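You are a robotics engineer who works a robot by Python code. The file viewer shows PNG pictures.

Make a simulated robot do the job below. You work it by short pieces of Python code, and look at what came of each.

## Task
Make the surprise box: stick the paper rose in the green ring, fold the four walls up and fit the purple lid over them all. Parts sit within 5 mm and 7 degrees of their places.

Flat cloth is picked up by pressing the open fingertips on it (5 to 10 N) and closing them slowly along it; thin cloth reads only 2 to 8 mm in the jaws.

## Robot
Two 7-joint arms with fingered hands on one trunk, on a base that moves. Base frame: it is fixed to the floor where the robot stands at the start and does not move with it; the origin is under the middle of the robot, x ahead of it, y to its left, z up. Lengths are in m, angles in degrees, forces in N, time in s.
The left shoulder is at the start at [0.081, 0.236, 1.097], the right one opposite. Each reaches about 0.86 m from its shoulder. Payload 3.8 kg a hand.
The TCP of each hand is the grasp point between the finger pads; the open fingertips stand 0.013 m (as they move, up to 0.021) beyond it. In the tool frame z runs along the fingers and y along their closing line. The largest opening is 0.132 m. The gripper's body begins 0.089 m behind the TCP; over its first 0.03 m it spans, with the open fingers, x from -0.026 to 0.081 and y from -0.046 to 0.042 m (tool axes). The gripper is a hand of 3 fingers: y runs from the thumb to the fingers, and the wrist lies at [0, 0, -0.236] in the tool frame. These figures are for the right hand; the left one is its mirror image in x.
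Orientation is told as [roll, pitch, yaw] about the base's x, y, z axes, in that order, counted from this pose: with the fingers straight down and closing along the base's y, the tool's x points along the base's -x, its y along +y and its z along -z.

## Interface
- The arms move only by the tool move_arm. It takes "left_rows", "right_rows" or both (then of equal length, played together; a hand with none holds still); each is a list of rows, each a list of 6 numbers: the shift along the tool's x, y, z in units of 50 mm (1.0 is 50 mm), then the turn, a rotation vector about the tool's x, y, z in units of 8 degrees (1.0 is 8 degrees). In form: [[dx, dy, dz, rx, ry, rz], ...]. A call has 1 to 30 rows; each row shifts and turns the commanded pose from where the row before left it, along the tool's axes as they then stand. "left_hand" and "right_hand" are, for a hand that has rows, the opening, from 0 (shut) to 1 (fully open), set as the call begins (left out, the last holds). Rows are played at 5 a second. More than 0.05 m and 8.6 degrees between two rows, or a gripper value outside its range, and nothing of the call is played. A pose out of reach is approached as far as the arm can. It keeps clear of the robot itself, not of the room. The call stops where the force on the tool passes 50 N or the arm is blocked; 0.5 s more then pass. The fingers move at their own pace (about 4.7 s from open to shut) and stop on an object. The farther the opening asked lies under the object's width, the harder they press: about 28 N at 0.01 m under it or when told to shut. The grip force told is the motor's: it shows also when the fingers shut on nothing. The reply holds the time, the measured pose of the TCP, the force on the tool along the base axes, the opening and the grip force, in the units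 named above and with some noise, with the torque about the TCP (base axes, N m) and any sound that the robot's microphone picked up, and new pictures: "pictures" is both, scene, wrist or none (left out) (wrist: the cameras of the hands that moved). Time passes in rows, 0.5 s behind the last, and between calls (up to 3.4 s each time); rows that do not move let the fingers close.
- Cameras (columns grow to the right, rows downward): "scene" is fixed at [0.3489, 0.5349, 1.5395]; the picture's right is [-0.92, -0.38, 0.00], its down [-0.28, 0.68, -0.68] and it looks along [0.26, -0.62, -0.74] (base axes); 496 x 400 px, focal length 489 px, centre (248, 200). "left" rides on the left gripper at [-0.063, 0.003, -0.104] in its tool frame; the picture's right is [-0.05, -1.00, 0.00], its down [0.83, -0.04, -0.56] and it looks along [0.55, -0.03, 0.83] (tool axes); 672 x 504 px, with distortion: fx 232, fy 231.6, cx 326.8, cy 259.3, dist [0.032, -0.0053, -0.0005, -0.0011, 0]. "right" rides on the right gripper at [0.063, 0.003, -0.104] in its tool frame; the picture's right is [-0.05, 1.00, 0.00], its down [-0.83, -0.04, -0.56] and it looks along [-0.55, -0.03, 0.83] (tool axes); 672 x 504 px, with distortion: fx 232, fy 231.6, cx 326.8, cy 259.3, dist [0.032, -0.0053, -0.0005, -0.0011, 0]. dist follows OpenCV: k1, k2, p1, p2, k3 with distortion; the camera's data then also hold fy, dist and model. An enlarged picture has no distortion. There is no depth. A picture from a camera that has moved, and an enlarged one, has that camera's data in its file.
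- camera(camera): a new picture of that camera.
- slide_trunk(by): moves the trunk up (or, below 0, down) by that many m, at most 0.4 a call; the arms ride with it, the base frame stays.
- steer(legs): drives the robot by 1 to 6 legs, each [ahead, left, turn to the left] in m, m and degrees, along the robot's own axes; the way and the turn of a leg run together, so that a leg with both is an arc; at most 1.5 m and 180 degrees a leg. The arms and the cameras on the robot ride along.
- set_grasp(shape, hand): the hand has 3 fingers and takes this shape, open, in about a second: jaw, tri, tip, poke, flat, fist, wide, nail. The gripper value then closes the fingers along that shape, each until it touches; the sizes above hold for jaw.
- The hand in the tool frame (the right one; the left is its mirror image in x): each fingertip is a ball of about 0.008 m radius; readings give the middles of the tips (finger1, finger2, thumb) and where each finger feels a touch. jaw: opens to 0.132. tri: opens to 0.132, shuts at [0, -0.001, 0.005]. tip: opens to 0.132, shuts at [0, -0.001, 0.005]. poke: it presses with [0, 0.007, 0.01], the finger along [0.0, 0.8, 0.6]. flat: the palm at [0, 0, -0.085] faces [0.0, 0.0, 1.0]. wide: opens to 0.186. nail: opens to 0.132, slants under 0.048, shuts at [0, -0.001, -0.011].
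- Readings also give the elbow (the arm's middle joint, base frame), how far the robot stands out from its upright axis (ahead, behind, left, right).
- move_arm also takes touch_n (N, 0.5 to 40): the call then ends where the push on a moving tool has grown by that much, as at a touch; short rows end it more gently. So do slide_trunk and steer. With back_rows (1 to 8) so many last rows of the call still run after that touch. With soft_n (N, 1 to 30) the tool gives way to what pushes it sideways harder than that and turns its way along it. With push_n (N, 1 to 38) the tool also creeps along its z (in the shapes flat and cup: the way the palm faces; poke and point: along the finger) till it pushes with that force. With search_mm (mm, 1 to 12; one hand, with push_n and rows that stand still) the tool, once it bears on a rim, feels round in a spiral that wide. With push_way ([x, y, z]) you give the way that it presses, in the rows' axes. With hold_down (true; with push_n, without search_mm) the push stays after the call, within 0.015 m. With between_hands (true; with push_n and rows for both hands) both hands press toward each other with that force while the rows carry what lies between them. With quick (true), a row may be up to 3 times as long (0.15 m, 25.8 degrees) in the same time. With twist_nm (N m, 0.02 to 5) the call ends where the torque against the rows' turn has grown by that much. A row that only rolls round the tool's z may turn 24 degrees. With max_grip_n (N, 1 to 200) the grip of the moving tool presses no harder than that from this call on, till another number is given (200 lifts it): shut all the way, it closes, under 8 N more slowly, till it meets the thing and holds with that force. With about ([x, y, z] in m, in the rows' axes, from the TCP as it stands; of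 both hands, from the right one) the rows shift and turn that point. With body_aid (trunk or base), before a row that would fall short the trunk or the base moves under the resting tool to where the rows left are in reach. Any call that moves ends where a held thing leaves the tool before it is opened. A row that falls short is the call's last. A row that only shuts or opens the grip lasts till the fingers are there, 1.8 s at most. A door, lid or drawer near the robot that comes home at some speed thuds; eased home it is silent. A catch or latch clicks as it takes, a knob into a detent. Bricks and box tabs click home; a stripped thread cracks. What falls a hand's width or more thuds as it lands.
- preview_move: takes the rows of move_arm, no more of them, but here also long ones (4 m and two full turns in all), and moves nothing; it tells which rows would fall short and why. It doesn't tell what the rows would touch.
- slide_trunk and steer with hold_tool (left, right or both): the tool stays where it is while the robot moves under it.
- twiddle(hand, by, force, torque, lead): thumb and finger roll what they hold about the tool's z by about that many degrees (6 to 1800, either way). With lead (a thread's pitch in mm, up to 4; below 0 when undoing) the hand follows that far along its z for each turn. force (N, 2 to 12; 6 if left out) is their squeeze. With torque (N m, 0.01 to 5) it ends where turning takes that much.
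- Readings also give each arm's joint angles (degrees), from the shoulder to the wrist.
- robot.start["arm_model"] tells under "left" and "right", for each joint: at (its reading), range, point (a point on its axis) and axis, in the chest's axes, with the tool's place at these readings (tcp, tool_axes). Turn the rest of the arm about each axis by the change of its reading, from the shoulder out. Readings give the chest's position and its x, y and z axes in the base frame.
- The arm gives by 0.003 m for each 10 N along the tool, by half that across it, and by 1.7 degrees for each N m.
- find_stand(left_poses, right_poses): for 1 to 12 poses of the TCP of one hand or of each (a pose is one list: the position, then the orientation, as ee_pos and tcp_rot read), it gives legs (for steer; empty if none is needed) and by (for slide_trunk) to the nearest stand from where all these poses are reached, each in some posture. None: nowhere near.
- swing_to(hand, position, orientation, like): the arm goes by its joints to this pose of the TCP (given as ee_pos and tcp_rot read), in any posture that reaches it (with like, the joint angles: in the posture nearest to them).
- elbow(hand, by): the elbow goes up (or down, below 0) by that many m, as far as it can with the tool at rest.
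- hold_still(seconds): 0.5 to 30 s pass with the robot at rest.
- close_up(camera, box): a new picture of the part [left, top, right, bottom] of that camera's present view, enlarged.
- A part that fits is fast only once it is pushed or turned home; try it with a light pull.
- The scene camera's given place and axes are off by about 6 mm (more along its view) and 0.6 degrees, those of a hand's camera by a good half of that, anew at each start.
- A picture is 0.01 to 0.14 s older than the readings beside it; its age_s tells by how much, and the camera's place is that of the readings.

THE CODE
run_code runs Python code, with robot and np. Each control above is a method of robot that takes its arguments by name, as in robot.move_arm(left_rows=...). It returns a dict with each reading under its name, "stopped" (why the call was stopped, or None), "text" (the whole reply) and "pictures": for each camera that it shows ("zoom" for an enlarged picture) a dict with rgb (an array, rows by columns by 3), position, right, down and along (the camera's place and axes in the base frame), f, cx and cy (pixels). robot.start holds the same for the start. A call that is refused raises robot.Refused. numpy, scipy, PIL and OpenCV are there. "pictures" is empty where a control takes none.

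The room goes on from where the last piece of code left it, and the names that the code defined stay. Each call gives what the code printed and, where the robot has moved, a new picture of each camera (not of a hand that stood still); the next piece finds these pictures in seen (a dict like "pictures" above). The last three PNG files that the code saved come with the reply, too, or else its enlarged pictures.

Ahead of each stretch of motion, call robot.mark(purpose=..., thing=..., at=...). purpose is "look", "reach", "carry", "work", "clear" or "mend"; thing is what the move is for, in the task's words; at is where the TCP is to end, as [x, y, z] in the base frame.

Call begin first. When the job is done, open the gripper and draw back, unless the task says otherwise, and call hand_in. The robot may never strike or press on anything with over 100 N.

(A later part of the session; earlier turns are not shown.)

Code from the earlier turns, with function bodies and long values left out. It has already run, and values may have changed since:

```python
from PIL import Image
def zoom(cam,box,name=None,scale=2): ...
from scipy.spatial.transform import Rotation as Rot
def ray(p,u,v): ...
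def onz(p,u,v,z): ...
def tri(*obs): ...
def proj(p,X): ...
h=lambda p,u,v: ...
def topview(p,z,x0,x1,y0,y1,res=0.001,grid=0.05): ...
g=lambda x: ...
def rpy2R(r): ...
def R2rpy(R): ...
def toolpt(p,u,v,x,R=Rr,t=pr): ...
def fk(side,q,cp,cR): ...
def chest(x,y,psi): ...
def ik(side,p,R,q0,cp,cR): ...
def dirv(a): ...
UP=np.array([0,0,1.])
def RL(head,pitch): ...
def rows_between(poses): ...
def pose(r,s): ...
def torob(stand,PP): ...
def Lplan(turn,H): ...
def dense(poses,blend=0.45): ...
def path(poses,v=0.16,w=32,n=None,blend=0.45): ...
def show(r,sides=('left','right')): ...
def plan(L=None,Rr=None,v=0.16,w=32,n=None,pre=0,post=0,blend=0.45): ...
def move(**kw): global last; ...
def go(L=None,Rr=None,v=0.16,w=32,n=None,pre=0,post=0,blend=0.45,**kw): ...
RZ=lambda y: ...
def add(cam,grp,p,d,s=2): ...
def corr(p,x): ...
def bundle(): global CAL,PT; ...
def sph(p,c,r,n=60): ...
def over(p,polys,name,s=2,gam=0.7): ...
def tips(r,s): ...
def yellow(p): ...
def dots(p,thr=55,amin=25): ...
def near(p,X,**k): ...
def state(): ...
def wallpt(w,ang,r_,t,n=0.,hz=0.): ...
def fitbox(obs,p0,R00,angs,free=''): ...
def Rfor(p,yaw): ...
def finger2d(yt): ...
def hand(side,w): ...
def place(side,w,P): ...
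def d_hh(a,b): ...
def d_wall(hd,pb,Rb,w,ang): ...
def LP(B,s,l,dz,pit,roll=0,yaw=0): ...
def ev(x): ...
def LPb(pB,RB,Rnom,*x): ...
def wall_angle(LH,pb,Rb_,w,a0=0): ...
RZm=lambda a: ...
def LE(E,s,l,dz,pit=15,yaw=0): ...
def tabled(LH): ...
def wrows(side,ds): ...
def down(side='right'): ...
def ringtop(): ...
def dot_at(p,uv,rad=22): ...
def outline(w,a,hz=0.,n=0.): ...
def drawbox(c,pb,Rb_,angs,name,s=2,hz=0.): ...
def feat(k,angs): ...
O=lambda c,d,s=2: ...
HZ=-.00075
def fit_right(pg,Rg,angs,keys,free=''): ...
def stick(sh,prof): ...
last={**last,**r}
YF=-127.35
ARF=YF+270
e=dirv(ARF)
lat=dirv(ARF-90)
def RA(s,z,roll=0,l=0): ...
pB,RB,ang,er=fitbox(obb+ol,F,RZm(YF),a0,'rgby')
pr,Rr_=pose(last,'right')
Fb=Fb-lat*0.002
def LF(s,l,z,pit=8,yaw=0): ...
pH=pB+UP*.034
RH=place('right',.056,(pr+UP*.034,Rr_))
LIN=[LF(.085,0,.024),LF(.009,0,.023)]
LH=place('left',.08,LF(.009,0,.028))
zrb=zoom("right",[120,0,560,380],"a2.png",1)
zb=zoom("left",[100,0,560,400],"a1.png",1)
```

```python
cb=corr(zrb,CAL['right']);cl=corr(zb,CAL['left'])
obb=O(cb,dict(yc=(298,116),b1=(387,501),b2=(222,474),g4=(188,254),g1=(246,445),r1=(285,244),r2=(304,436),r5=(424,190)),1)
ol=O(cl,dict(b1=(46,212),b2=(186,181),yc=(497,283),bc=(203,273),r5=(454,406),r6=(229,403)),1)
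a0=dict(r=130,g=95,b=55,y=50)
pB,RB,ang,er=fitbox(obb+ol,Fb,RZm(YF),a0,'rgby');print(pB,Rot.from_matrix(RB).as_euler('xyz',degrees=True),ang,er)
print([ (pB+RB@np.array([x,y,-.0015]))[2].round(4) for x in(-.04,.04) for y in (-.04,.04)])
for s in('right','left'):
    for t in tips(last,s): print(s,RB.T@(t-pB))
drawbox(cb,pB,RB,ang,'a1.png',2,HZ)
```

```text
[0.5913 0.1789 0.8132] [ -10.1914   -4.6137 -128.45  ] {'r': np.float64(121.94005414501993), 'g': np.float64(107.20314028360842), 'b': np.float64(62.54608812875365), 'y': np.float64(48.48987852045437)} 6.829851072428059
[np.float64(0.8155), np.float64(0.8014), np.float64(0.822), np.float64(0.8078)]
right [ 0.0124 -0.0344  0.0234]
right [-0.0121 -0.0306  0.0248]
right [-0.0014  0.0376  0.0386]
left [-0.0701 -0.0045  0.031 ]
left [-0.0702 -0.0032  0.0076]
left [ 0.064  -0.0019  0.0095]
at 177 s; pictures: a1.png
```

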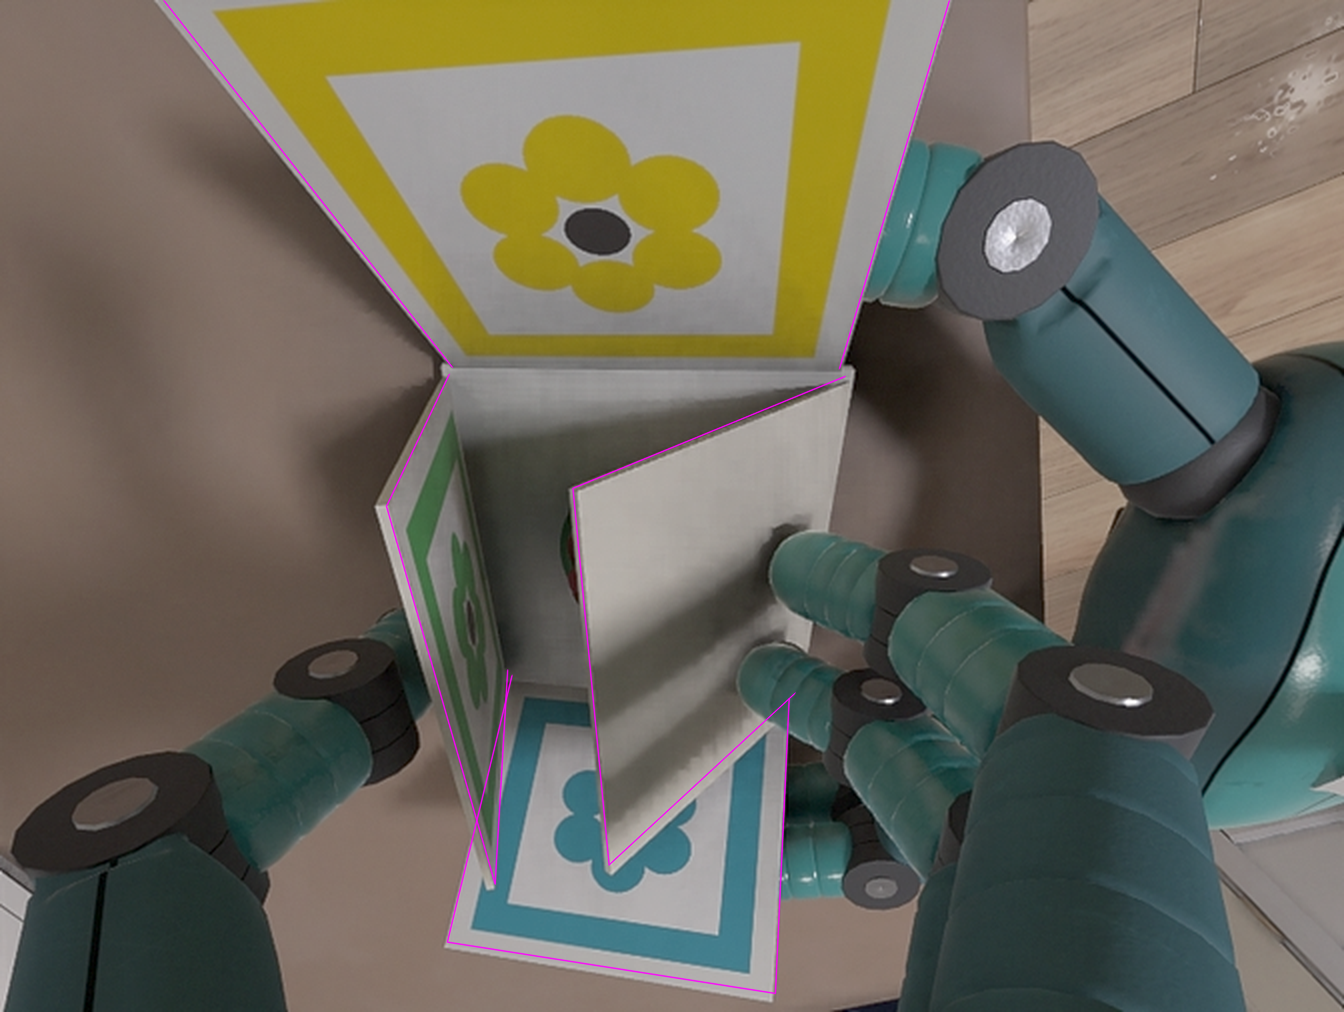

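```python
robot.mark(purpose="work",thing="blue and yellow walls",at=list(map(float,LF(.011,-.001,.025,4)[0])))
r=go(L=[LF(.011,-.001,.025,4)],n=5,left_hand=0.75,max_grip_n=7)
zrb=zoom("right",[120,0,560,380],"a2.png",2)
```

```text
t 178.3 stopped: None
left [0.5891, 0.1872, 0.8263] [2.6, -86.0, -40.0] F [0.5, -0.2, -0.6] M [0.0, 0.02, 0.01] w 0.0951 g 3.7 
   tips [[-0.0124, 0.0519, 0.006], [0.0132, 0.0513, 0.0059], [0.0002, -0.0545, 0.0057]] q [39.1, 40.4, -35.6, 110.0, -119.7, 10.0, -111.0] el [0.1409, 0.4811, 0.8366]
   left_touch : [[-0.013, 0.0454, 0.0058], None, [-0.0023, -0.0471, 0.0052]]
   right_touch : [None, [-0.0107, 0.026, 0.0093], [-0.0002, -0.0305, 0.0059]]
   left joints allow a turn about the tool's z of : [110.0, -250.0]
at 179 s; pictures: scene, left, a2.png
```

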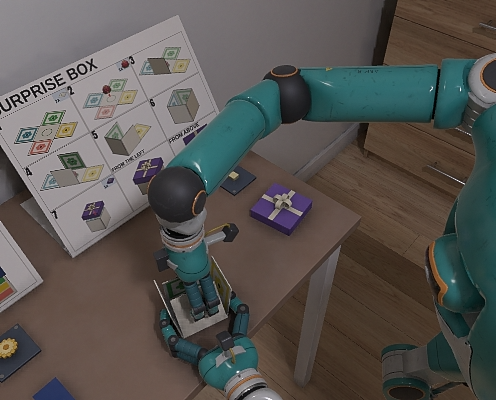

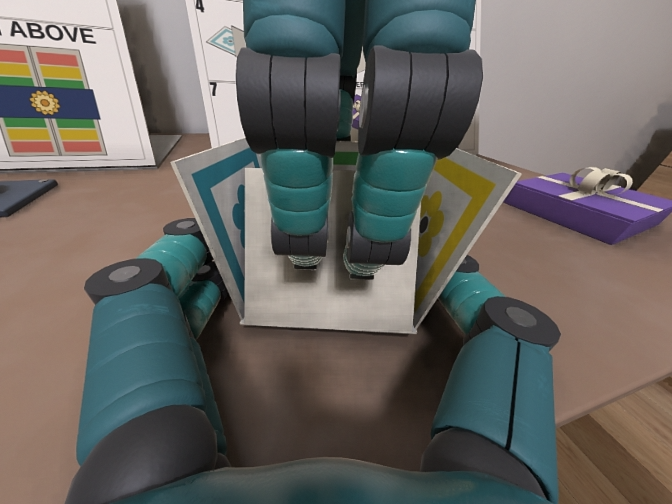

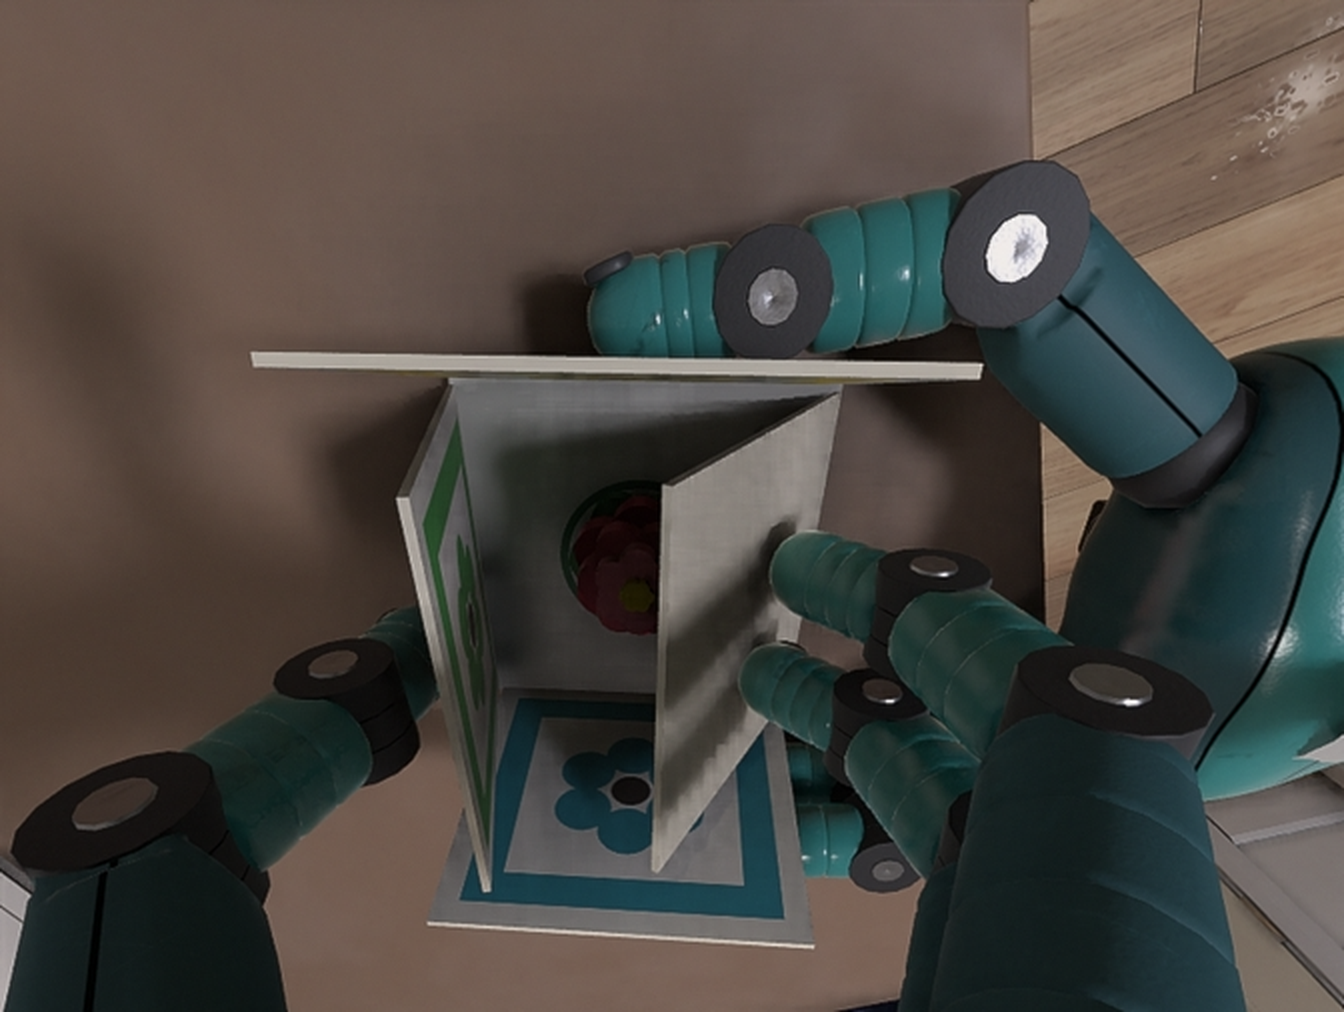

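```python
def report(obs,a0,free='rgby',c=None):
    global pB,RB,ang
    pB,RB,ang,er=fitbox(obs,pB,RB,a0,free);print(pB,Rot.from_matrix(RB).as_euler('xyz',degrees=True),{k:round(float(v),1) for k,v in ang.items()},round(er,2))
    print('corner z',[float((pB+RB@np.array([x,y,-.0015]))[2].round(4)) for x in(-.04,.04) for y in (-.04,.04)])
    for s in('right','left'): print(s,[RB.T@(t-pB) for t in tips(last,s)])
cb=corr(zrb,CAL['right'])
report(O(cb,dict(bc=(630,790),b1=(813,943),b2=(429,921),g2=(409,498),g1=(492,889),r1=(662,485),r2=(652,869),r5=(838,392),y1=(252,366),y2=(980,378))),dict(r=113,g=103,b=82,y=80))
X=onz(cb,637/2,597/2,(pB+RB@[0,0,.0205])[2]);print('rose in box',RB.T@(X-pB))
```

```text
[0.5938 0.1806 0.8084] [  -3.1842   -2.4208 -130.5698] {'r': 118.4, 'g': 102.4, 'b': 83.2, 'y': 79.2} 1.51
corner z [0.8074, 0.803, 0.8108, 0.8064]
right [array([ 0.0153, -0.0318,  0.0321]), array([-0.0093, -0.0286,  0.0321]), array([-0.0013,  0.041 ,  0.038 ])]
left [array([-0.0528, -0.0056,  0.032 ]), array([-0.0532, -0.0061,  0.0064]), array([0.0528, 0.    , 0.0149])]
rose in box [ 0.0006 -0.0008  0.0204]
at 179 s; pictures: none, as the robot has not moved
```

```python
pr,Rr_=pose(last,'right')
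robot.mark(purpose="work",thing="the four walls",at=list(map(float,pr+e*.0045)))
r=move(right_rows=wrows('right',[e*.0015]*3))
r=move(left_rows=[[0.]*6]*4,left_hand=0.45,max_grip_n=15)
zrb=zoom("right",[120,0,560,380],"a2.png",2)
```

```text
t 179.7 stopped: None
right [0.5943, 0.1813, 0.8475] [-0.2, 0.0, 52.6] F [-0.2, 0.3, -0.4] M [-0.01, -0.05, 0.0] w 0.0554 g 0.7 
   tips [[0.0123, 0.0363, 0.0047], [-0.0121, 0.0318, 0.0059], [-0.0003, -0.0375, 0.0037]] q [101.0, 33.4, -62.7, 84.1, 80.0, -97.0, -54.9] el [0.553, -0.1145, 1.0539]
   left_touch : [[-0.0124, 0.0425, 0.0043], None, [-0.0005, -0.0457, 0.0049]]
   right_touch : [None, [-0.0114, 0.0256, 0.0082], [0.0004, -0.0304, 0.0073]]
   right joints allow a turn about the tool's z of : [230.0, -110.0]
t 180.9 stopped: None
left [0.589, 0.1871, 0.8264] [2.8, -86.1, -40.1] F [-0.4, -0.3, 0.1] M [-0.02, 0.0, 0.01] w 0.0743 g 15.0 
   tips [[-0.0119, 0.045, 0.0048], [0.0119, 0.0442, 0.005], [-0.0002, -0.0478, 0.0043]] q [39.1, 40.3, -35.6, 110.1, -119.8, 10.0, -111.0] el [0.1409, 0.4811, 0.8366]
   left_mean force : [-0.37, -0.25, 0.16]
   left_touch : [[-0.012, 0.0388, 0.005], [0.011, 0.0392, 0.0046], [-0.0003, -0.0425, 0.0054]]
   right_mean force : [0.15, 0.19, 0.32]
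   right_touch : [None, [-0.0104, 0.0255, 0.008], [-0.0006, -0.03, 0.0061]]
   left joints allow a turn about the tool's z of : [110.0, -250.0]
at 181 s; pictures: scene, right, left, a2.png
```

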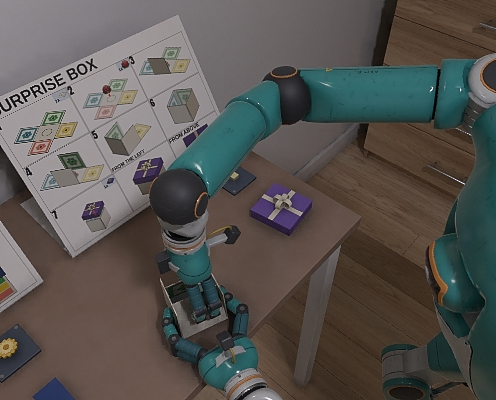

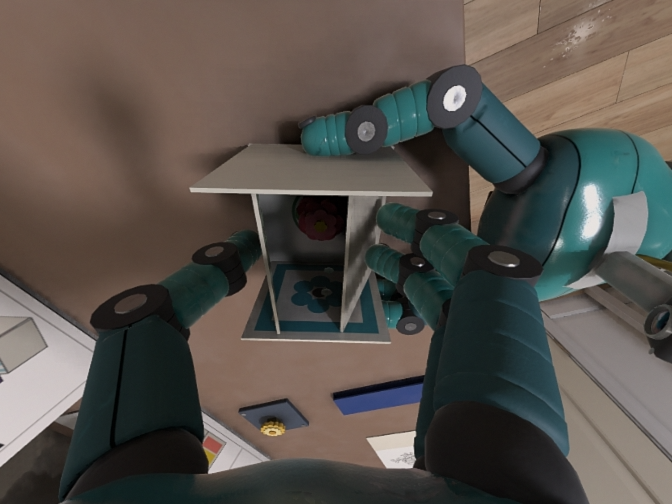

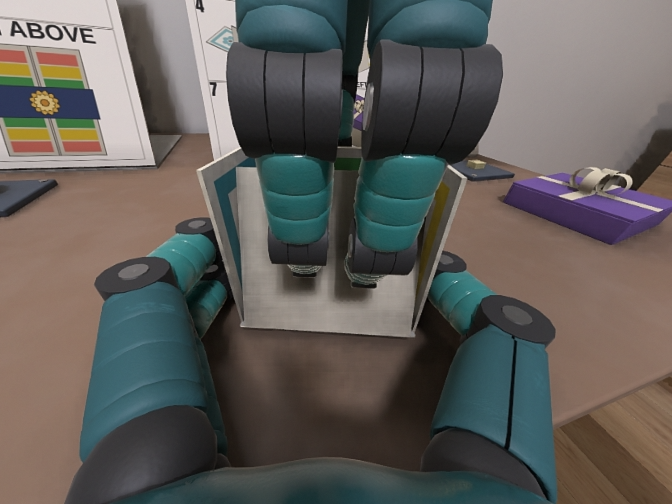

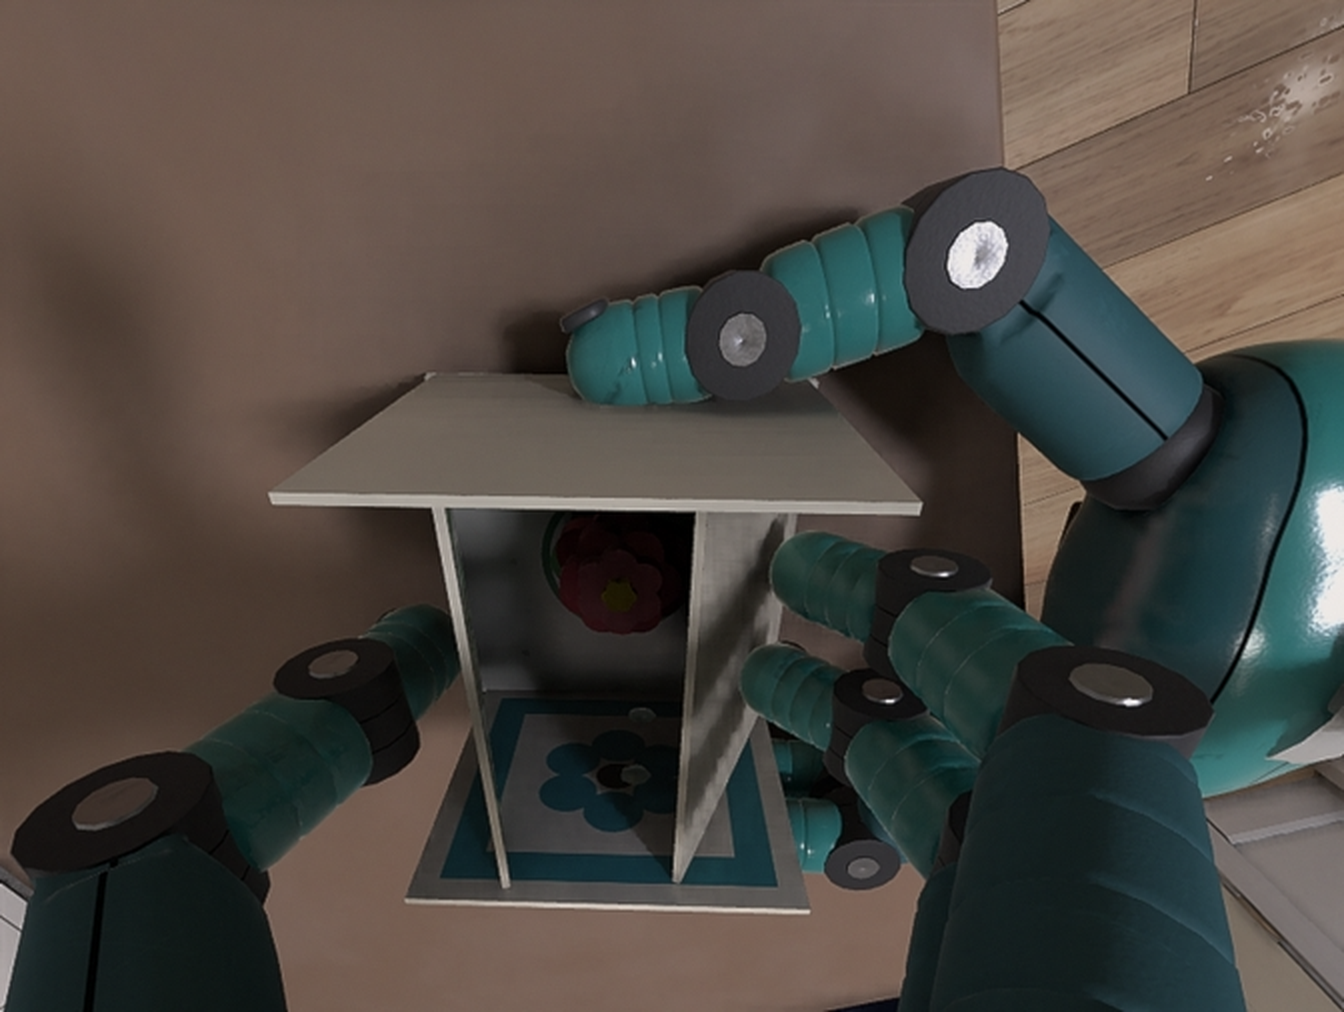

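```python
robot.mark(purpose="clear",thing="red and green walls",at=[0.5943,0.1813,0.8475])
r=move(right_rows=[[0.]*6]*2,right_hand=0.40)
zrb=zoom("right",[120,0,560,380],"a2.png",2)
```

```text
t 182.1 stopped: None
right [0.5943, 0.1812, 0.8473] [-0.2, 0.0, 52.5] F [0.0, -0.3, -0.3] M [0.0, 0.04, -0.02] w 0.0738 g 0.1 
   tips [[0.0116, 0.0454, 0.0051], [-0.0114, 0.0455, 0.0046], [-0.0002, -0.046, 0.004]] q [100.9, 33.4, -62.7, 84.1, 80.0, -97.0, -54.9] el [0.553, -0.1145, 1.0539]
   left_mean force : [-0.22, 0.0, -0.15]
   left_touch : [[-0.0118, 0.0391, 0.0049], [0.0113, 0.0386, 0.0048], [-0.0001, -0.0419, 0.0053]]
   right_mean force : [-0.13, 0.07, 0.29]
   right joints allow a turn about the tool's z of : [230.0, -110.0]
at 182 s; pictures: scene, right, a2.png
```

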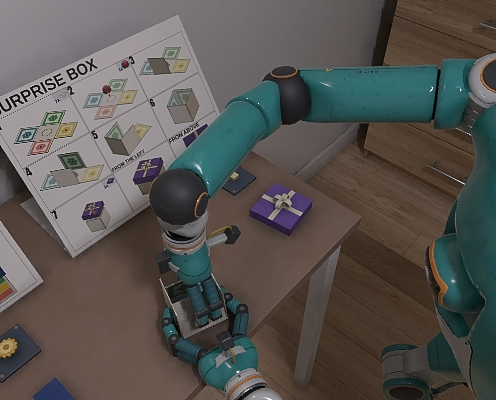

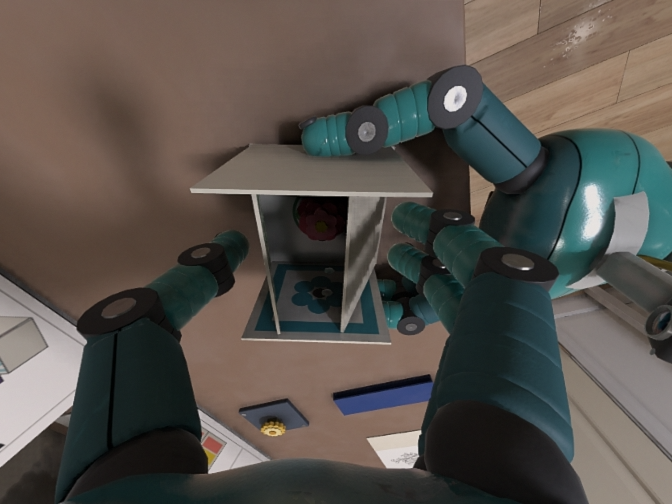

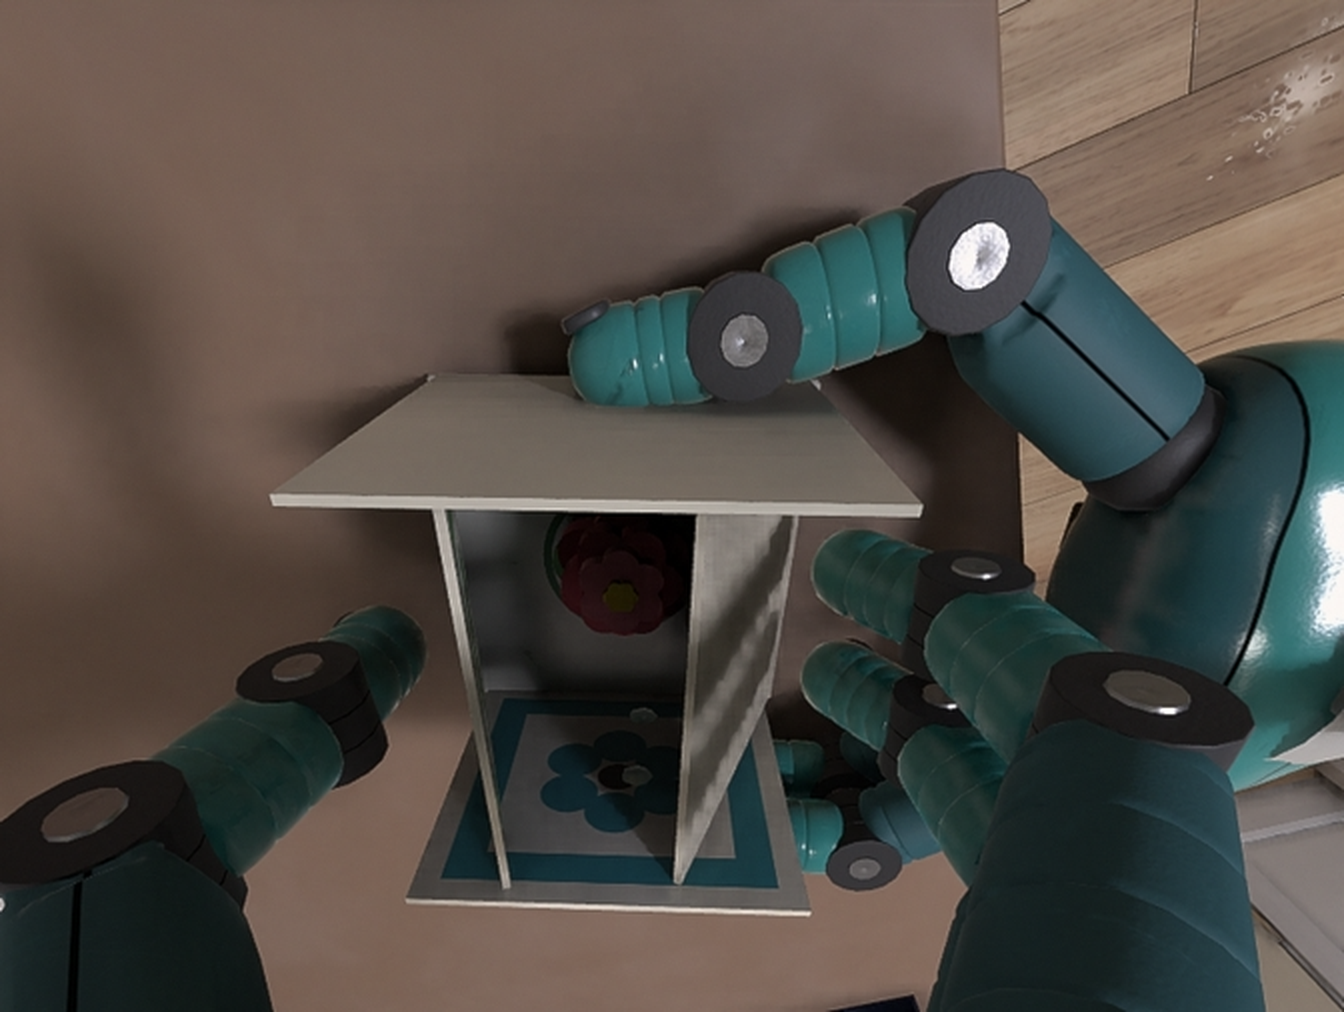

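```python
cb=corr(zrb,CAL['right'])
report(O(cb,dict(b1=(810,910),b2=(408,899),g1=(510,886),r2=(673,882),y1=(272,505),y2=(922,517),y5=(432,377),y6=(815,383))),dict(r=113,g=106,b=91,y=91))
for ds in (0,.0015,.003):
    T_=[t+e*ds for t in tips(last,'right')];Hh=(np.array(T_),np.full(3,.0078),['f1','f2','th'])
    print(ds,{w:[a for a in np.arange(125,60,-.5) if d_wall(Hh,pB,RB,w,a)[0]<-.75][0] for w in 'rg'})
```

```text
[0.5951 0.1822 0.8066] [  -1.5526   -3.2689 -130.857 ] {'r': 112.5, 'g': 106.7, 'b': 91.5, 'y': 89.4} 3.84
corner z [0.8039, 0.8017, 0.8084, 0.8063]
right [array([ 0.0175, -0.0455,  0.0333]), array([-0.0054, -0.047 ,  0.0351]), array([0.0005, 0.0449, 0.0382])]
left [array([-0.0432, -0.0061,  0.0339]), array([-0.0438, -0.0069,  0.0101]), array([ 0.0486, -0.0011,  0.0168])]
0 {'r': np.float64(95.0), 'g': np.float64(95.0)}
0.0015 {'r': np.float64(92.5), 'g': np.float64(97.5)}
0.003 {'r': np.float64(90.0), 'g': np.float64(100.0)}
at 182 s; pictures: none, as the robot has not moved
```

```python
robot.mark(purpose="work",thing="the four walls",at=[0.5943,0.1813,0.8475])
r=move(right_rows=[[0.]*6],right_hand=0.372)
r=move(left_rows=[[0.]*6]*2,left_hand=0.45,max_grip_n=3.5)
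zrb=zoom("right",[120,0,560,380],"a1.png",1)
r=move(left_rows=[[0.]*6]*2,left_hand=0.45,max_grip_n=15)
zrb=zoom("right",[120,0,560,380],"a2.png",2)
```

```text
t 183.0 stopped: None
right [0.5942, 0.1813, 0.8473] [-0.1, 0.0, 52.5] F [-0.3, 0.7, 0.9] M [-0.02, 0.01, -0.02] w 0.069 g 0.1 
   tips [[0.0127, 0.0428, 0.0048], [-0.0117, 0.044, 0.0045], [0.0, -0.0428, 0.0037]] q [100.9, 33.4, -62.7, 84.1, 80.0, -97.0, -54.9] el [0.553, -0.1145, 1.0539]
   left_mean force : [0.23, -0.15, 0.42]
   left_touch : [[-0.0124, 0.0387, 0.0053], [0.0107, 0.0391, 0.0052], [-0.0005, -0.042, 0.0045]]
   right_mean force : [-0.04, 0.19, -0.19]
   right joints allow a turn about the tool's z of : [230.0, -110.0]
t 183.9 stopped: None
left [0.589, 0.1872, 0.8264] [2.9, -86.0, -40.1] F [-0.5, -0.3, 0.1] M [-0.02, -0.03, 0.0] w 0.0752 g 4.0 
   tips [[-0.0119, 0.045, 0.0048], [0.0124, 0.045, 0.0042], [0.0003, -0.0488, 0.0042]] q [39.0, 40.3, -35.6, 110.1, -119.8, 10.1, -110.9] el [0.1409, 0.4811, 0.8366]
   left_mean force : [-0.11, -0.22, -0.03]
   left_touch : [[-0.012, 0.0392, 0.0054], [0.011, 0.0377, 0.0055], [-0.0006, -0.0412, 0.0054]]
   right_mean force : [0.11, -0.08, -0.17]
   left joints allow a turn about the tool's z of : [110.0, -250.0]
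t 184.6 stopped: None
left [0.589, 0.1873, 0.8264] [2.8, -86.0, -40.1] F [0.0, -0.3, -0.8] M [0.0, 0.03, 0.0] w 0.0744 g 15.4 
   tips [[-0.0119, 0.045, 0.0048], [0.0117, 0.0451, 0.0049], [-0.0006, -0.0469, 0.0039]] q [39.0, 40.3, -35.6, 110.1, -119.8, 10.1, -110.9] el [0.1409, 0.4811, 0.8366]
   left_mean force : [0.07, 0.07, 0.24]
   left_touch : [[-0.0116, 0.0387, 0.0042], [0.01, 0.0393, 0.0048], [0.0002, -0.0423, 0.0047]]
   right_mean force : [-0.08, -0.13, 0.08]
   left joints allow a turn about the tool's z of : [110.0, -250.0]
at 185 s; pictures: scene, right, a1.png, a2.png
```

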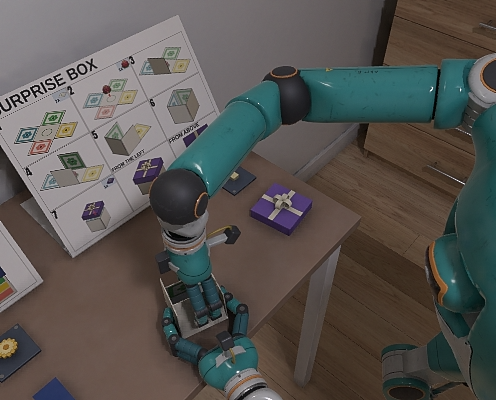

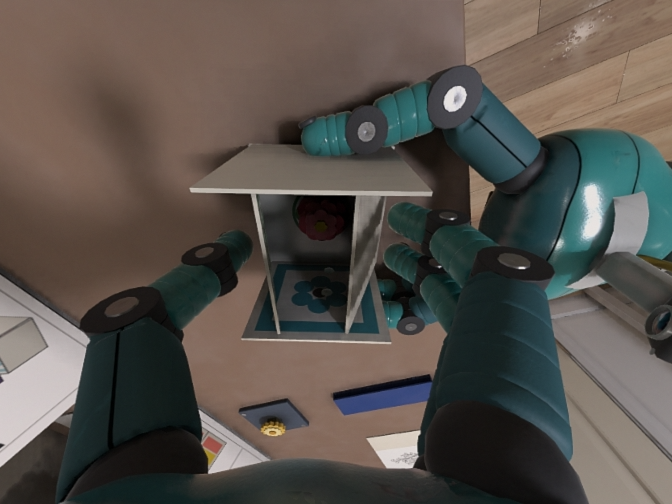

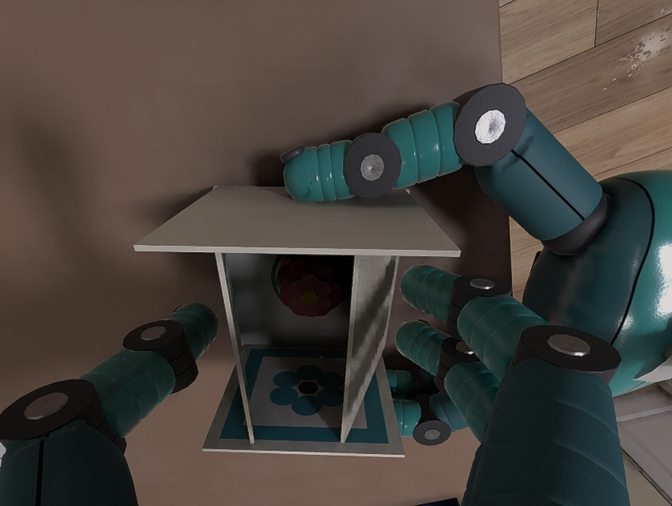

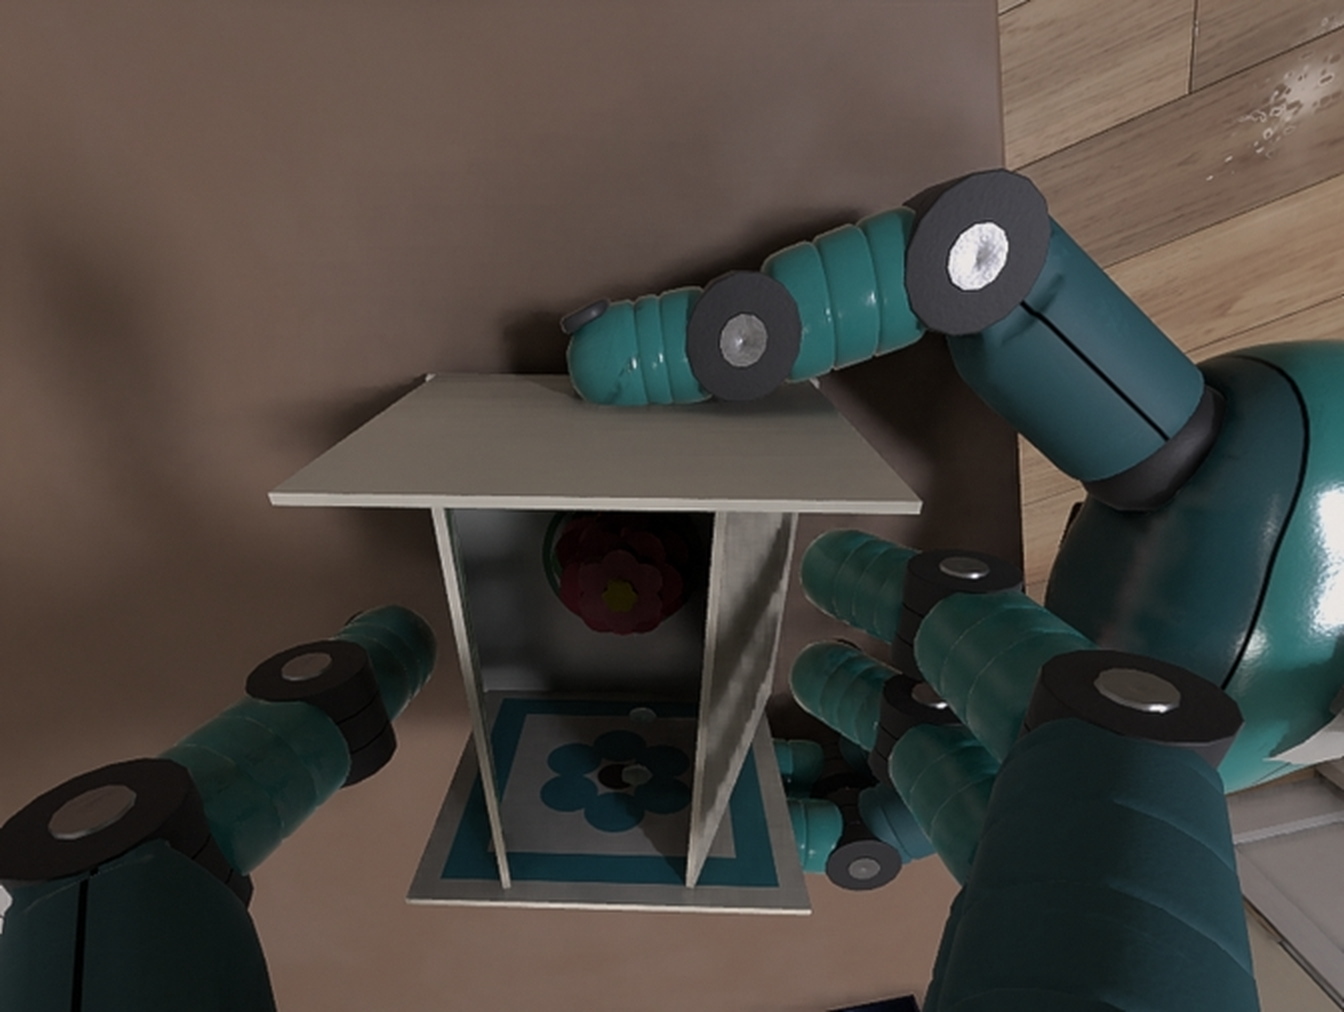

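```python
for cam in ['scene','left','right']:
    p=robot.camera(camera=cam)['pictures'][cam]
    Image.fromarray(p['rgb']).resize((p['rgb'].shape[1]*2,p['rgb'].shape[0]*2),Image.LANCZOS).save(f'now_{cam}.png')
```

```text
at 185 s; pictures: now_scene.png, now_left.png, now_right.png
```

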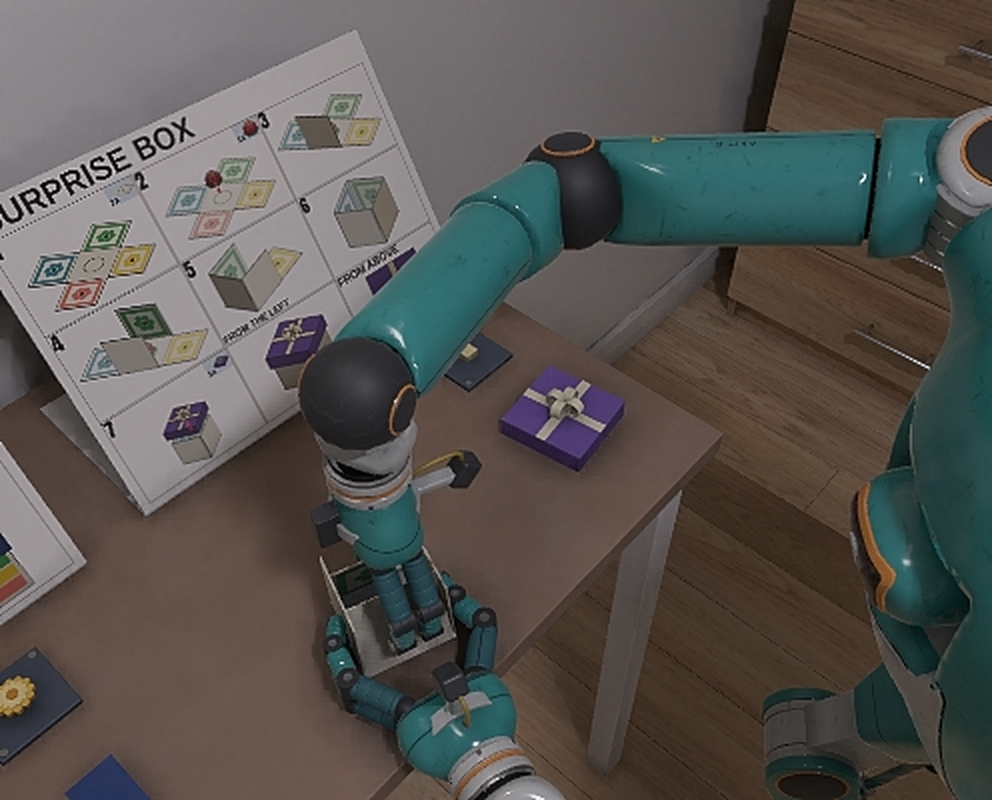

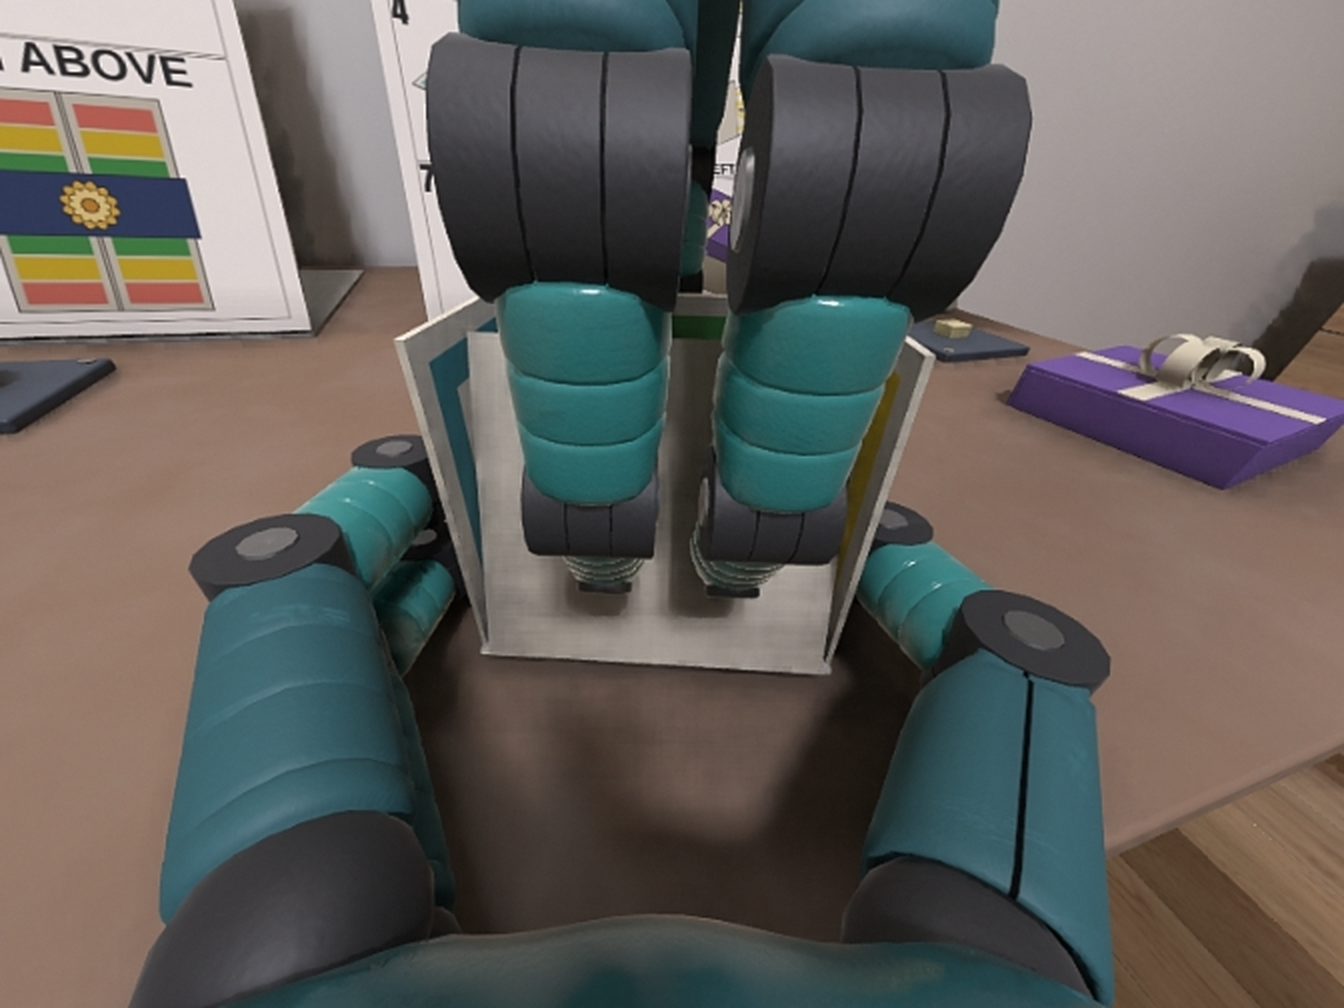

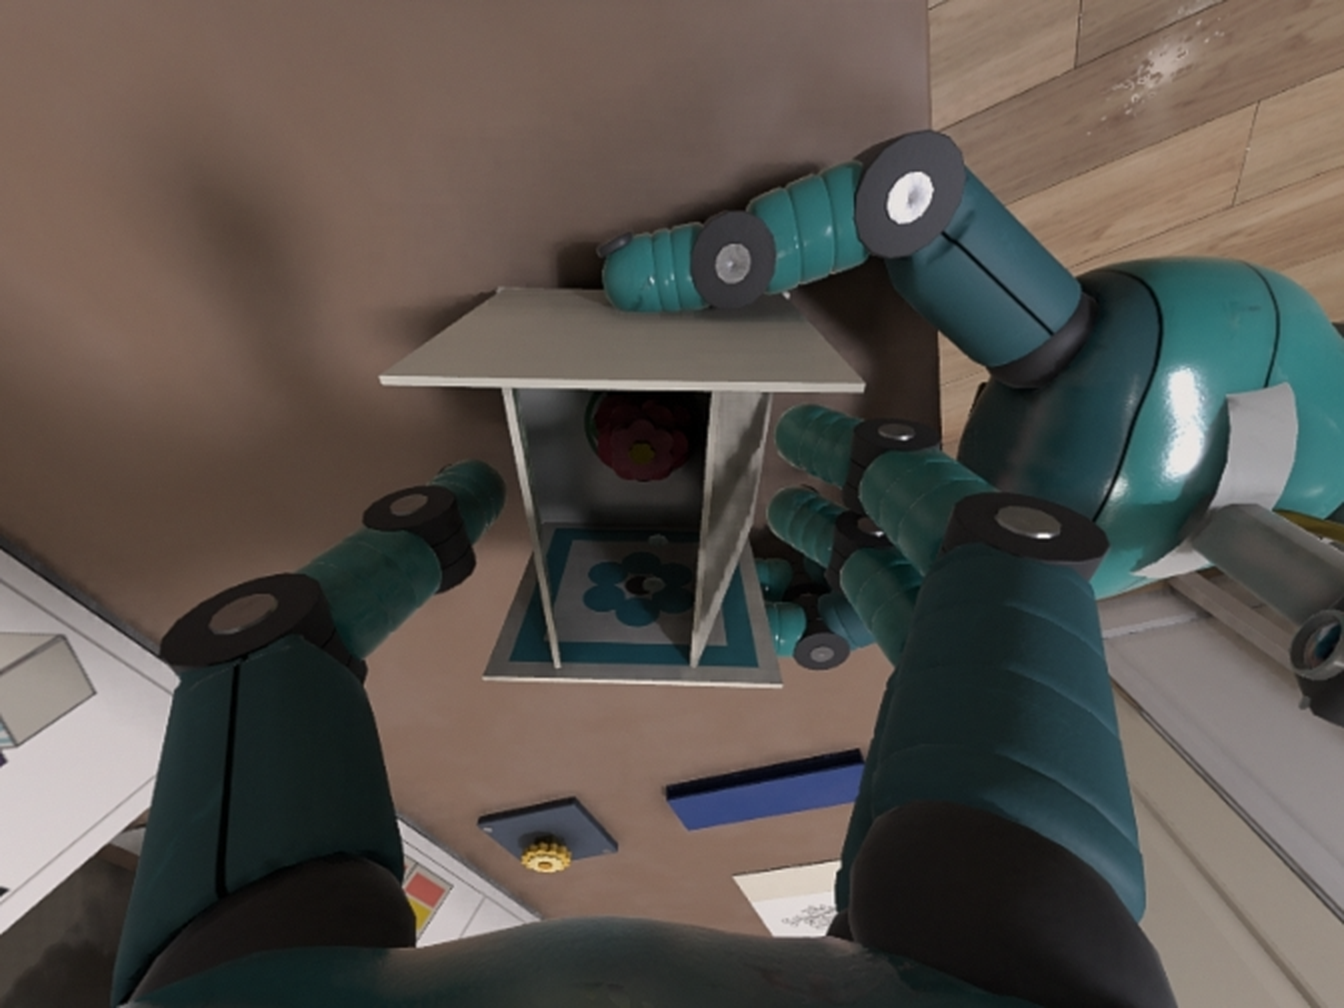

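```python
zR1=corr(zoom('right',[170,120,450,360],'zR1.png',2),CAL['right'])
print(zR1['rgb'].shape, zR1['f'])
Lc=np.mean([PT[k] for k in('Lfl','Lfr','Lnl','Lnr')],0);print(Lc)
d1=PT['Lfl']-PT['Lfr']+PT['Lnl']-PT['Lnr'];d2=PT['Lfl']-PT['Lnl']+PT['Lfr']-PT['Lnr']
print(np.degrees(np.arctan2(d1[1],d1[0])),np.degrees(np.arctan2(d2[1],d2[0])),np.linalg.norm(d1)/2,np.linalg.norm(d2)/2)
p0,R0_=pose(last,'right')
way=[(p0+UP*0.075,R0_),(np.array([0.56,0.03,0.925]),RZ(68)),(np.array([Lc[0],Lc[1],0.885]),RZ(78.7))]
P=path([pose(last,'right')]+way,0.16,32,None,0.45)
hl=place('left',0.0744,pose(last,'left'))
for i,Q in enumerate(P):
    w=min(0.112,0.069+0.04*0.2*i)
    h=place('right',w,Q)
    print(i,Q[0].round(4),d_hh(h,hl),[d_wall(h,pB,RB,k,ang[k]) for k in 'rgby'])
print(robot.preview_move(**plan(Rr=way))['text'])
```

```text
(506, 672, 3) 492.4
[ 0.5352 -0.0813  0.8221]
78.65176822170923 -11.159433182700733 0.08840870668794415 0.08826964063325667
0 [0.5943 0.1812 0.8473] (26, 'f2', 'th1') [(np.float64(6.4), 'f2'), (np.float64(3.2), 'th2'), (np.float64(25.6), 'f2'), (np.float64(14.4), 'f1')]
1 [0.5943 0.1812 0.8595] (25, 'f0', 'cam') [(np.float64(15.0), 'f2'), (np.float64(10.2), 'th2'), (np.float64(27.3), 'f2'), (np.float64(15.6), 'f1')]
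2 [0.5943 0.1812 0.8839] (30, 'f1', 'cam') [(np.float64(28.6), 'f2'), (np.float64(20.5), 'th2'), (np.float64(29.9), 'f2'), (np.float64(16.8), 'f2')]
3 [0.5927 0.1741 0.9127] (36, 'f2', 'cam') [(np.float64(43.1), 'f2'), (np.float64(41.3), 'th2'), (np.float64(47.5), 'f2'), (np.float64(26.4), 'f2')]
4 [0.5866 0.1471 0.9229] (50, 'f2', 'cam') [(np.float64(46.0), 'f2'), (np.float64(59.7), 'th2'), (np.float64(74.0), 'f2'), (np.float64(32.4), 'f2')]
5 [0.5798 0.1174 0.9234] (72, 'f2', 'th1') [(np.float64(46.6), 'f2'), (np.float64(66.2), 'f2'), (np.float64(101.2), 'f2'), (np.float64(35.9), 'f2')]
6 [0.5731 0.0877 0.924 ] (79, 'f2', 'th1') [(np.float64(63.1), 'f2'), (np.float64(73.8), 'f2'), (np.float64(130.1), 'f2'), (np.float64(56.4), 'f2')]
7 [0.5664 0.058  0.9234] (96, 'f2', 'th1') [(np.float64(88.0), 'f2'), (np.float64(91.3), 'f2'), (np.float64(157.9), 'th2'), (np.float64(82.1), 'f2')]
8 [0.5597 0.0285 0.9199] (116, 'f2', 'th1') [(np.float64(115.7), 'f2'), (np.float64(114.3), 'f2'), (np.float64(183.1), 'th2'), (np.float64(108.7), 'f2')]
9 [ 0.5532 -0.0005  0.9133] (139, 'f2', 'th1') [(np.float64(144.4), 'f2'), (np.float64(140.0), 'f2'), (np.float64(207.9), 'th2'), (np.float64(135.4), 'f2')]
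10 [ 0.5469 -0.0287  0.9039] (163, 'f2', 'th1') [(np.float64(173.4), 'f2'), (np.float64(167.0), 'f2'), (np.float64(232.3), 'th2'), (np.float64(162.1), 'f2')]
11 [ 0.541  -0.055   0.8944] (187, 'f2', 'th1') [(np.float64(201.5), 'f2'), (np.float64(193.8), 'f2'), (np.float64(255.5), 'th2'), (np.float64(187.9), 'f2')]
12 [ 0.5371 -0.0726  0.8881] (205, 'f2', 'th1') [(np.float64(220.7), 'f2'), (np.float64(211.9), 'f2'), (np.float64(271.0), 'th1'), (np.float64(205.4), 'th2')]
13 [ 0.5352 -0.0813  0.885 ] (214, 'f2', 'th1') [(np.float64(230.4), 'f2'), (np.float64(220.9), 'f2'), (np.float64(278.7), 'th1'), (np.float64(213.0), 'th1')]
every row is in reach
right fingertips at the last pose, as now bent (base frame): [[0.49, -0.085, 0.88], [0.495, -0.061, 0.88], [0.578, -0.09, 0.881]]
at 185 s; pictures: scene, zR1.png
```

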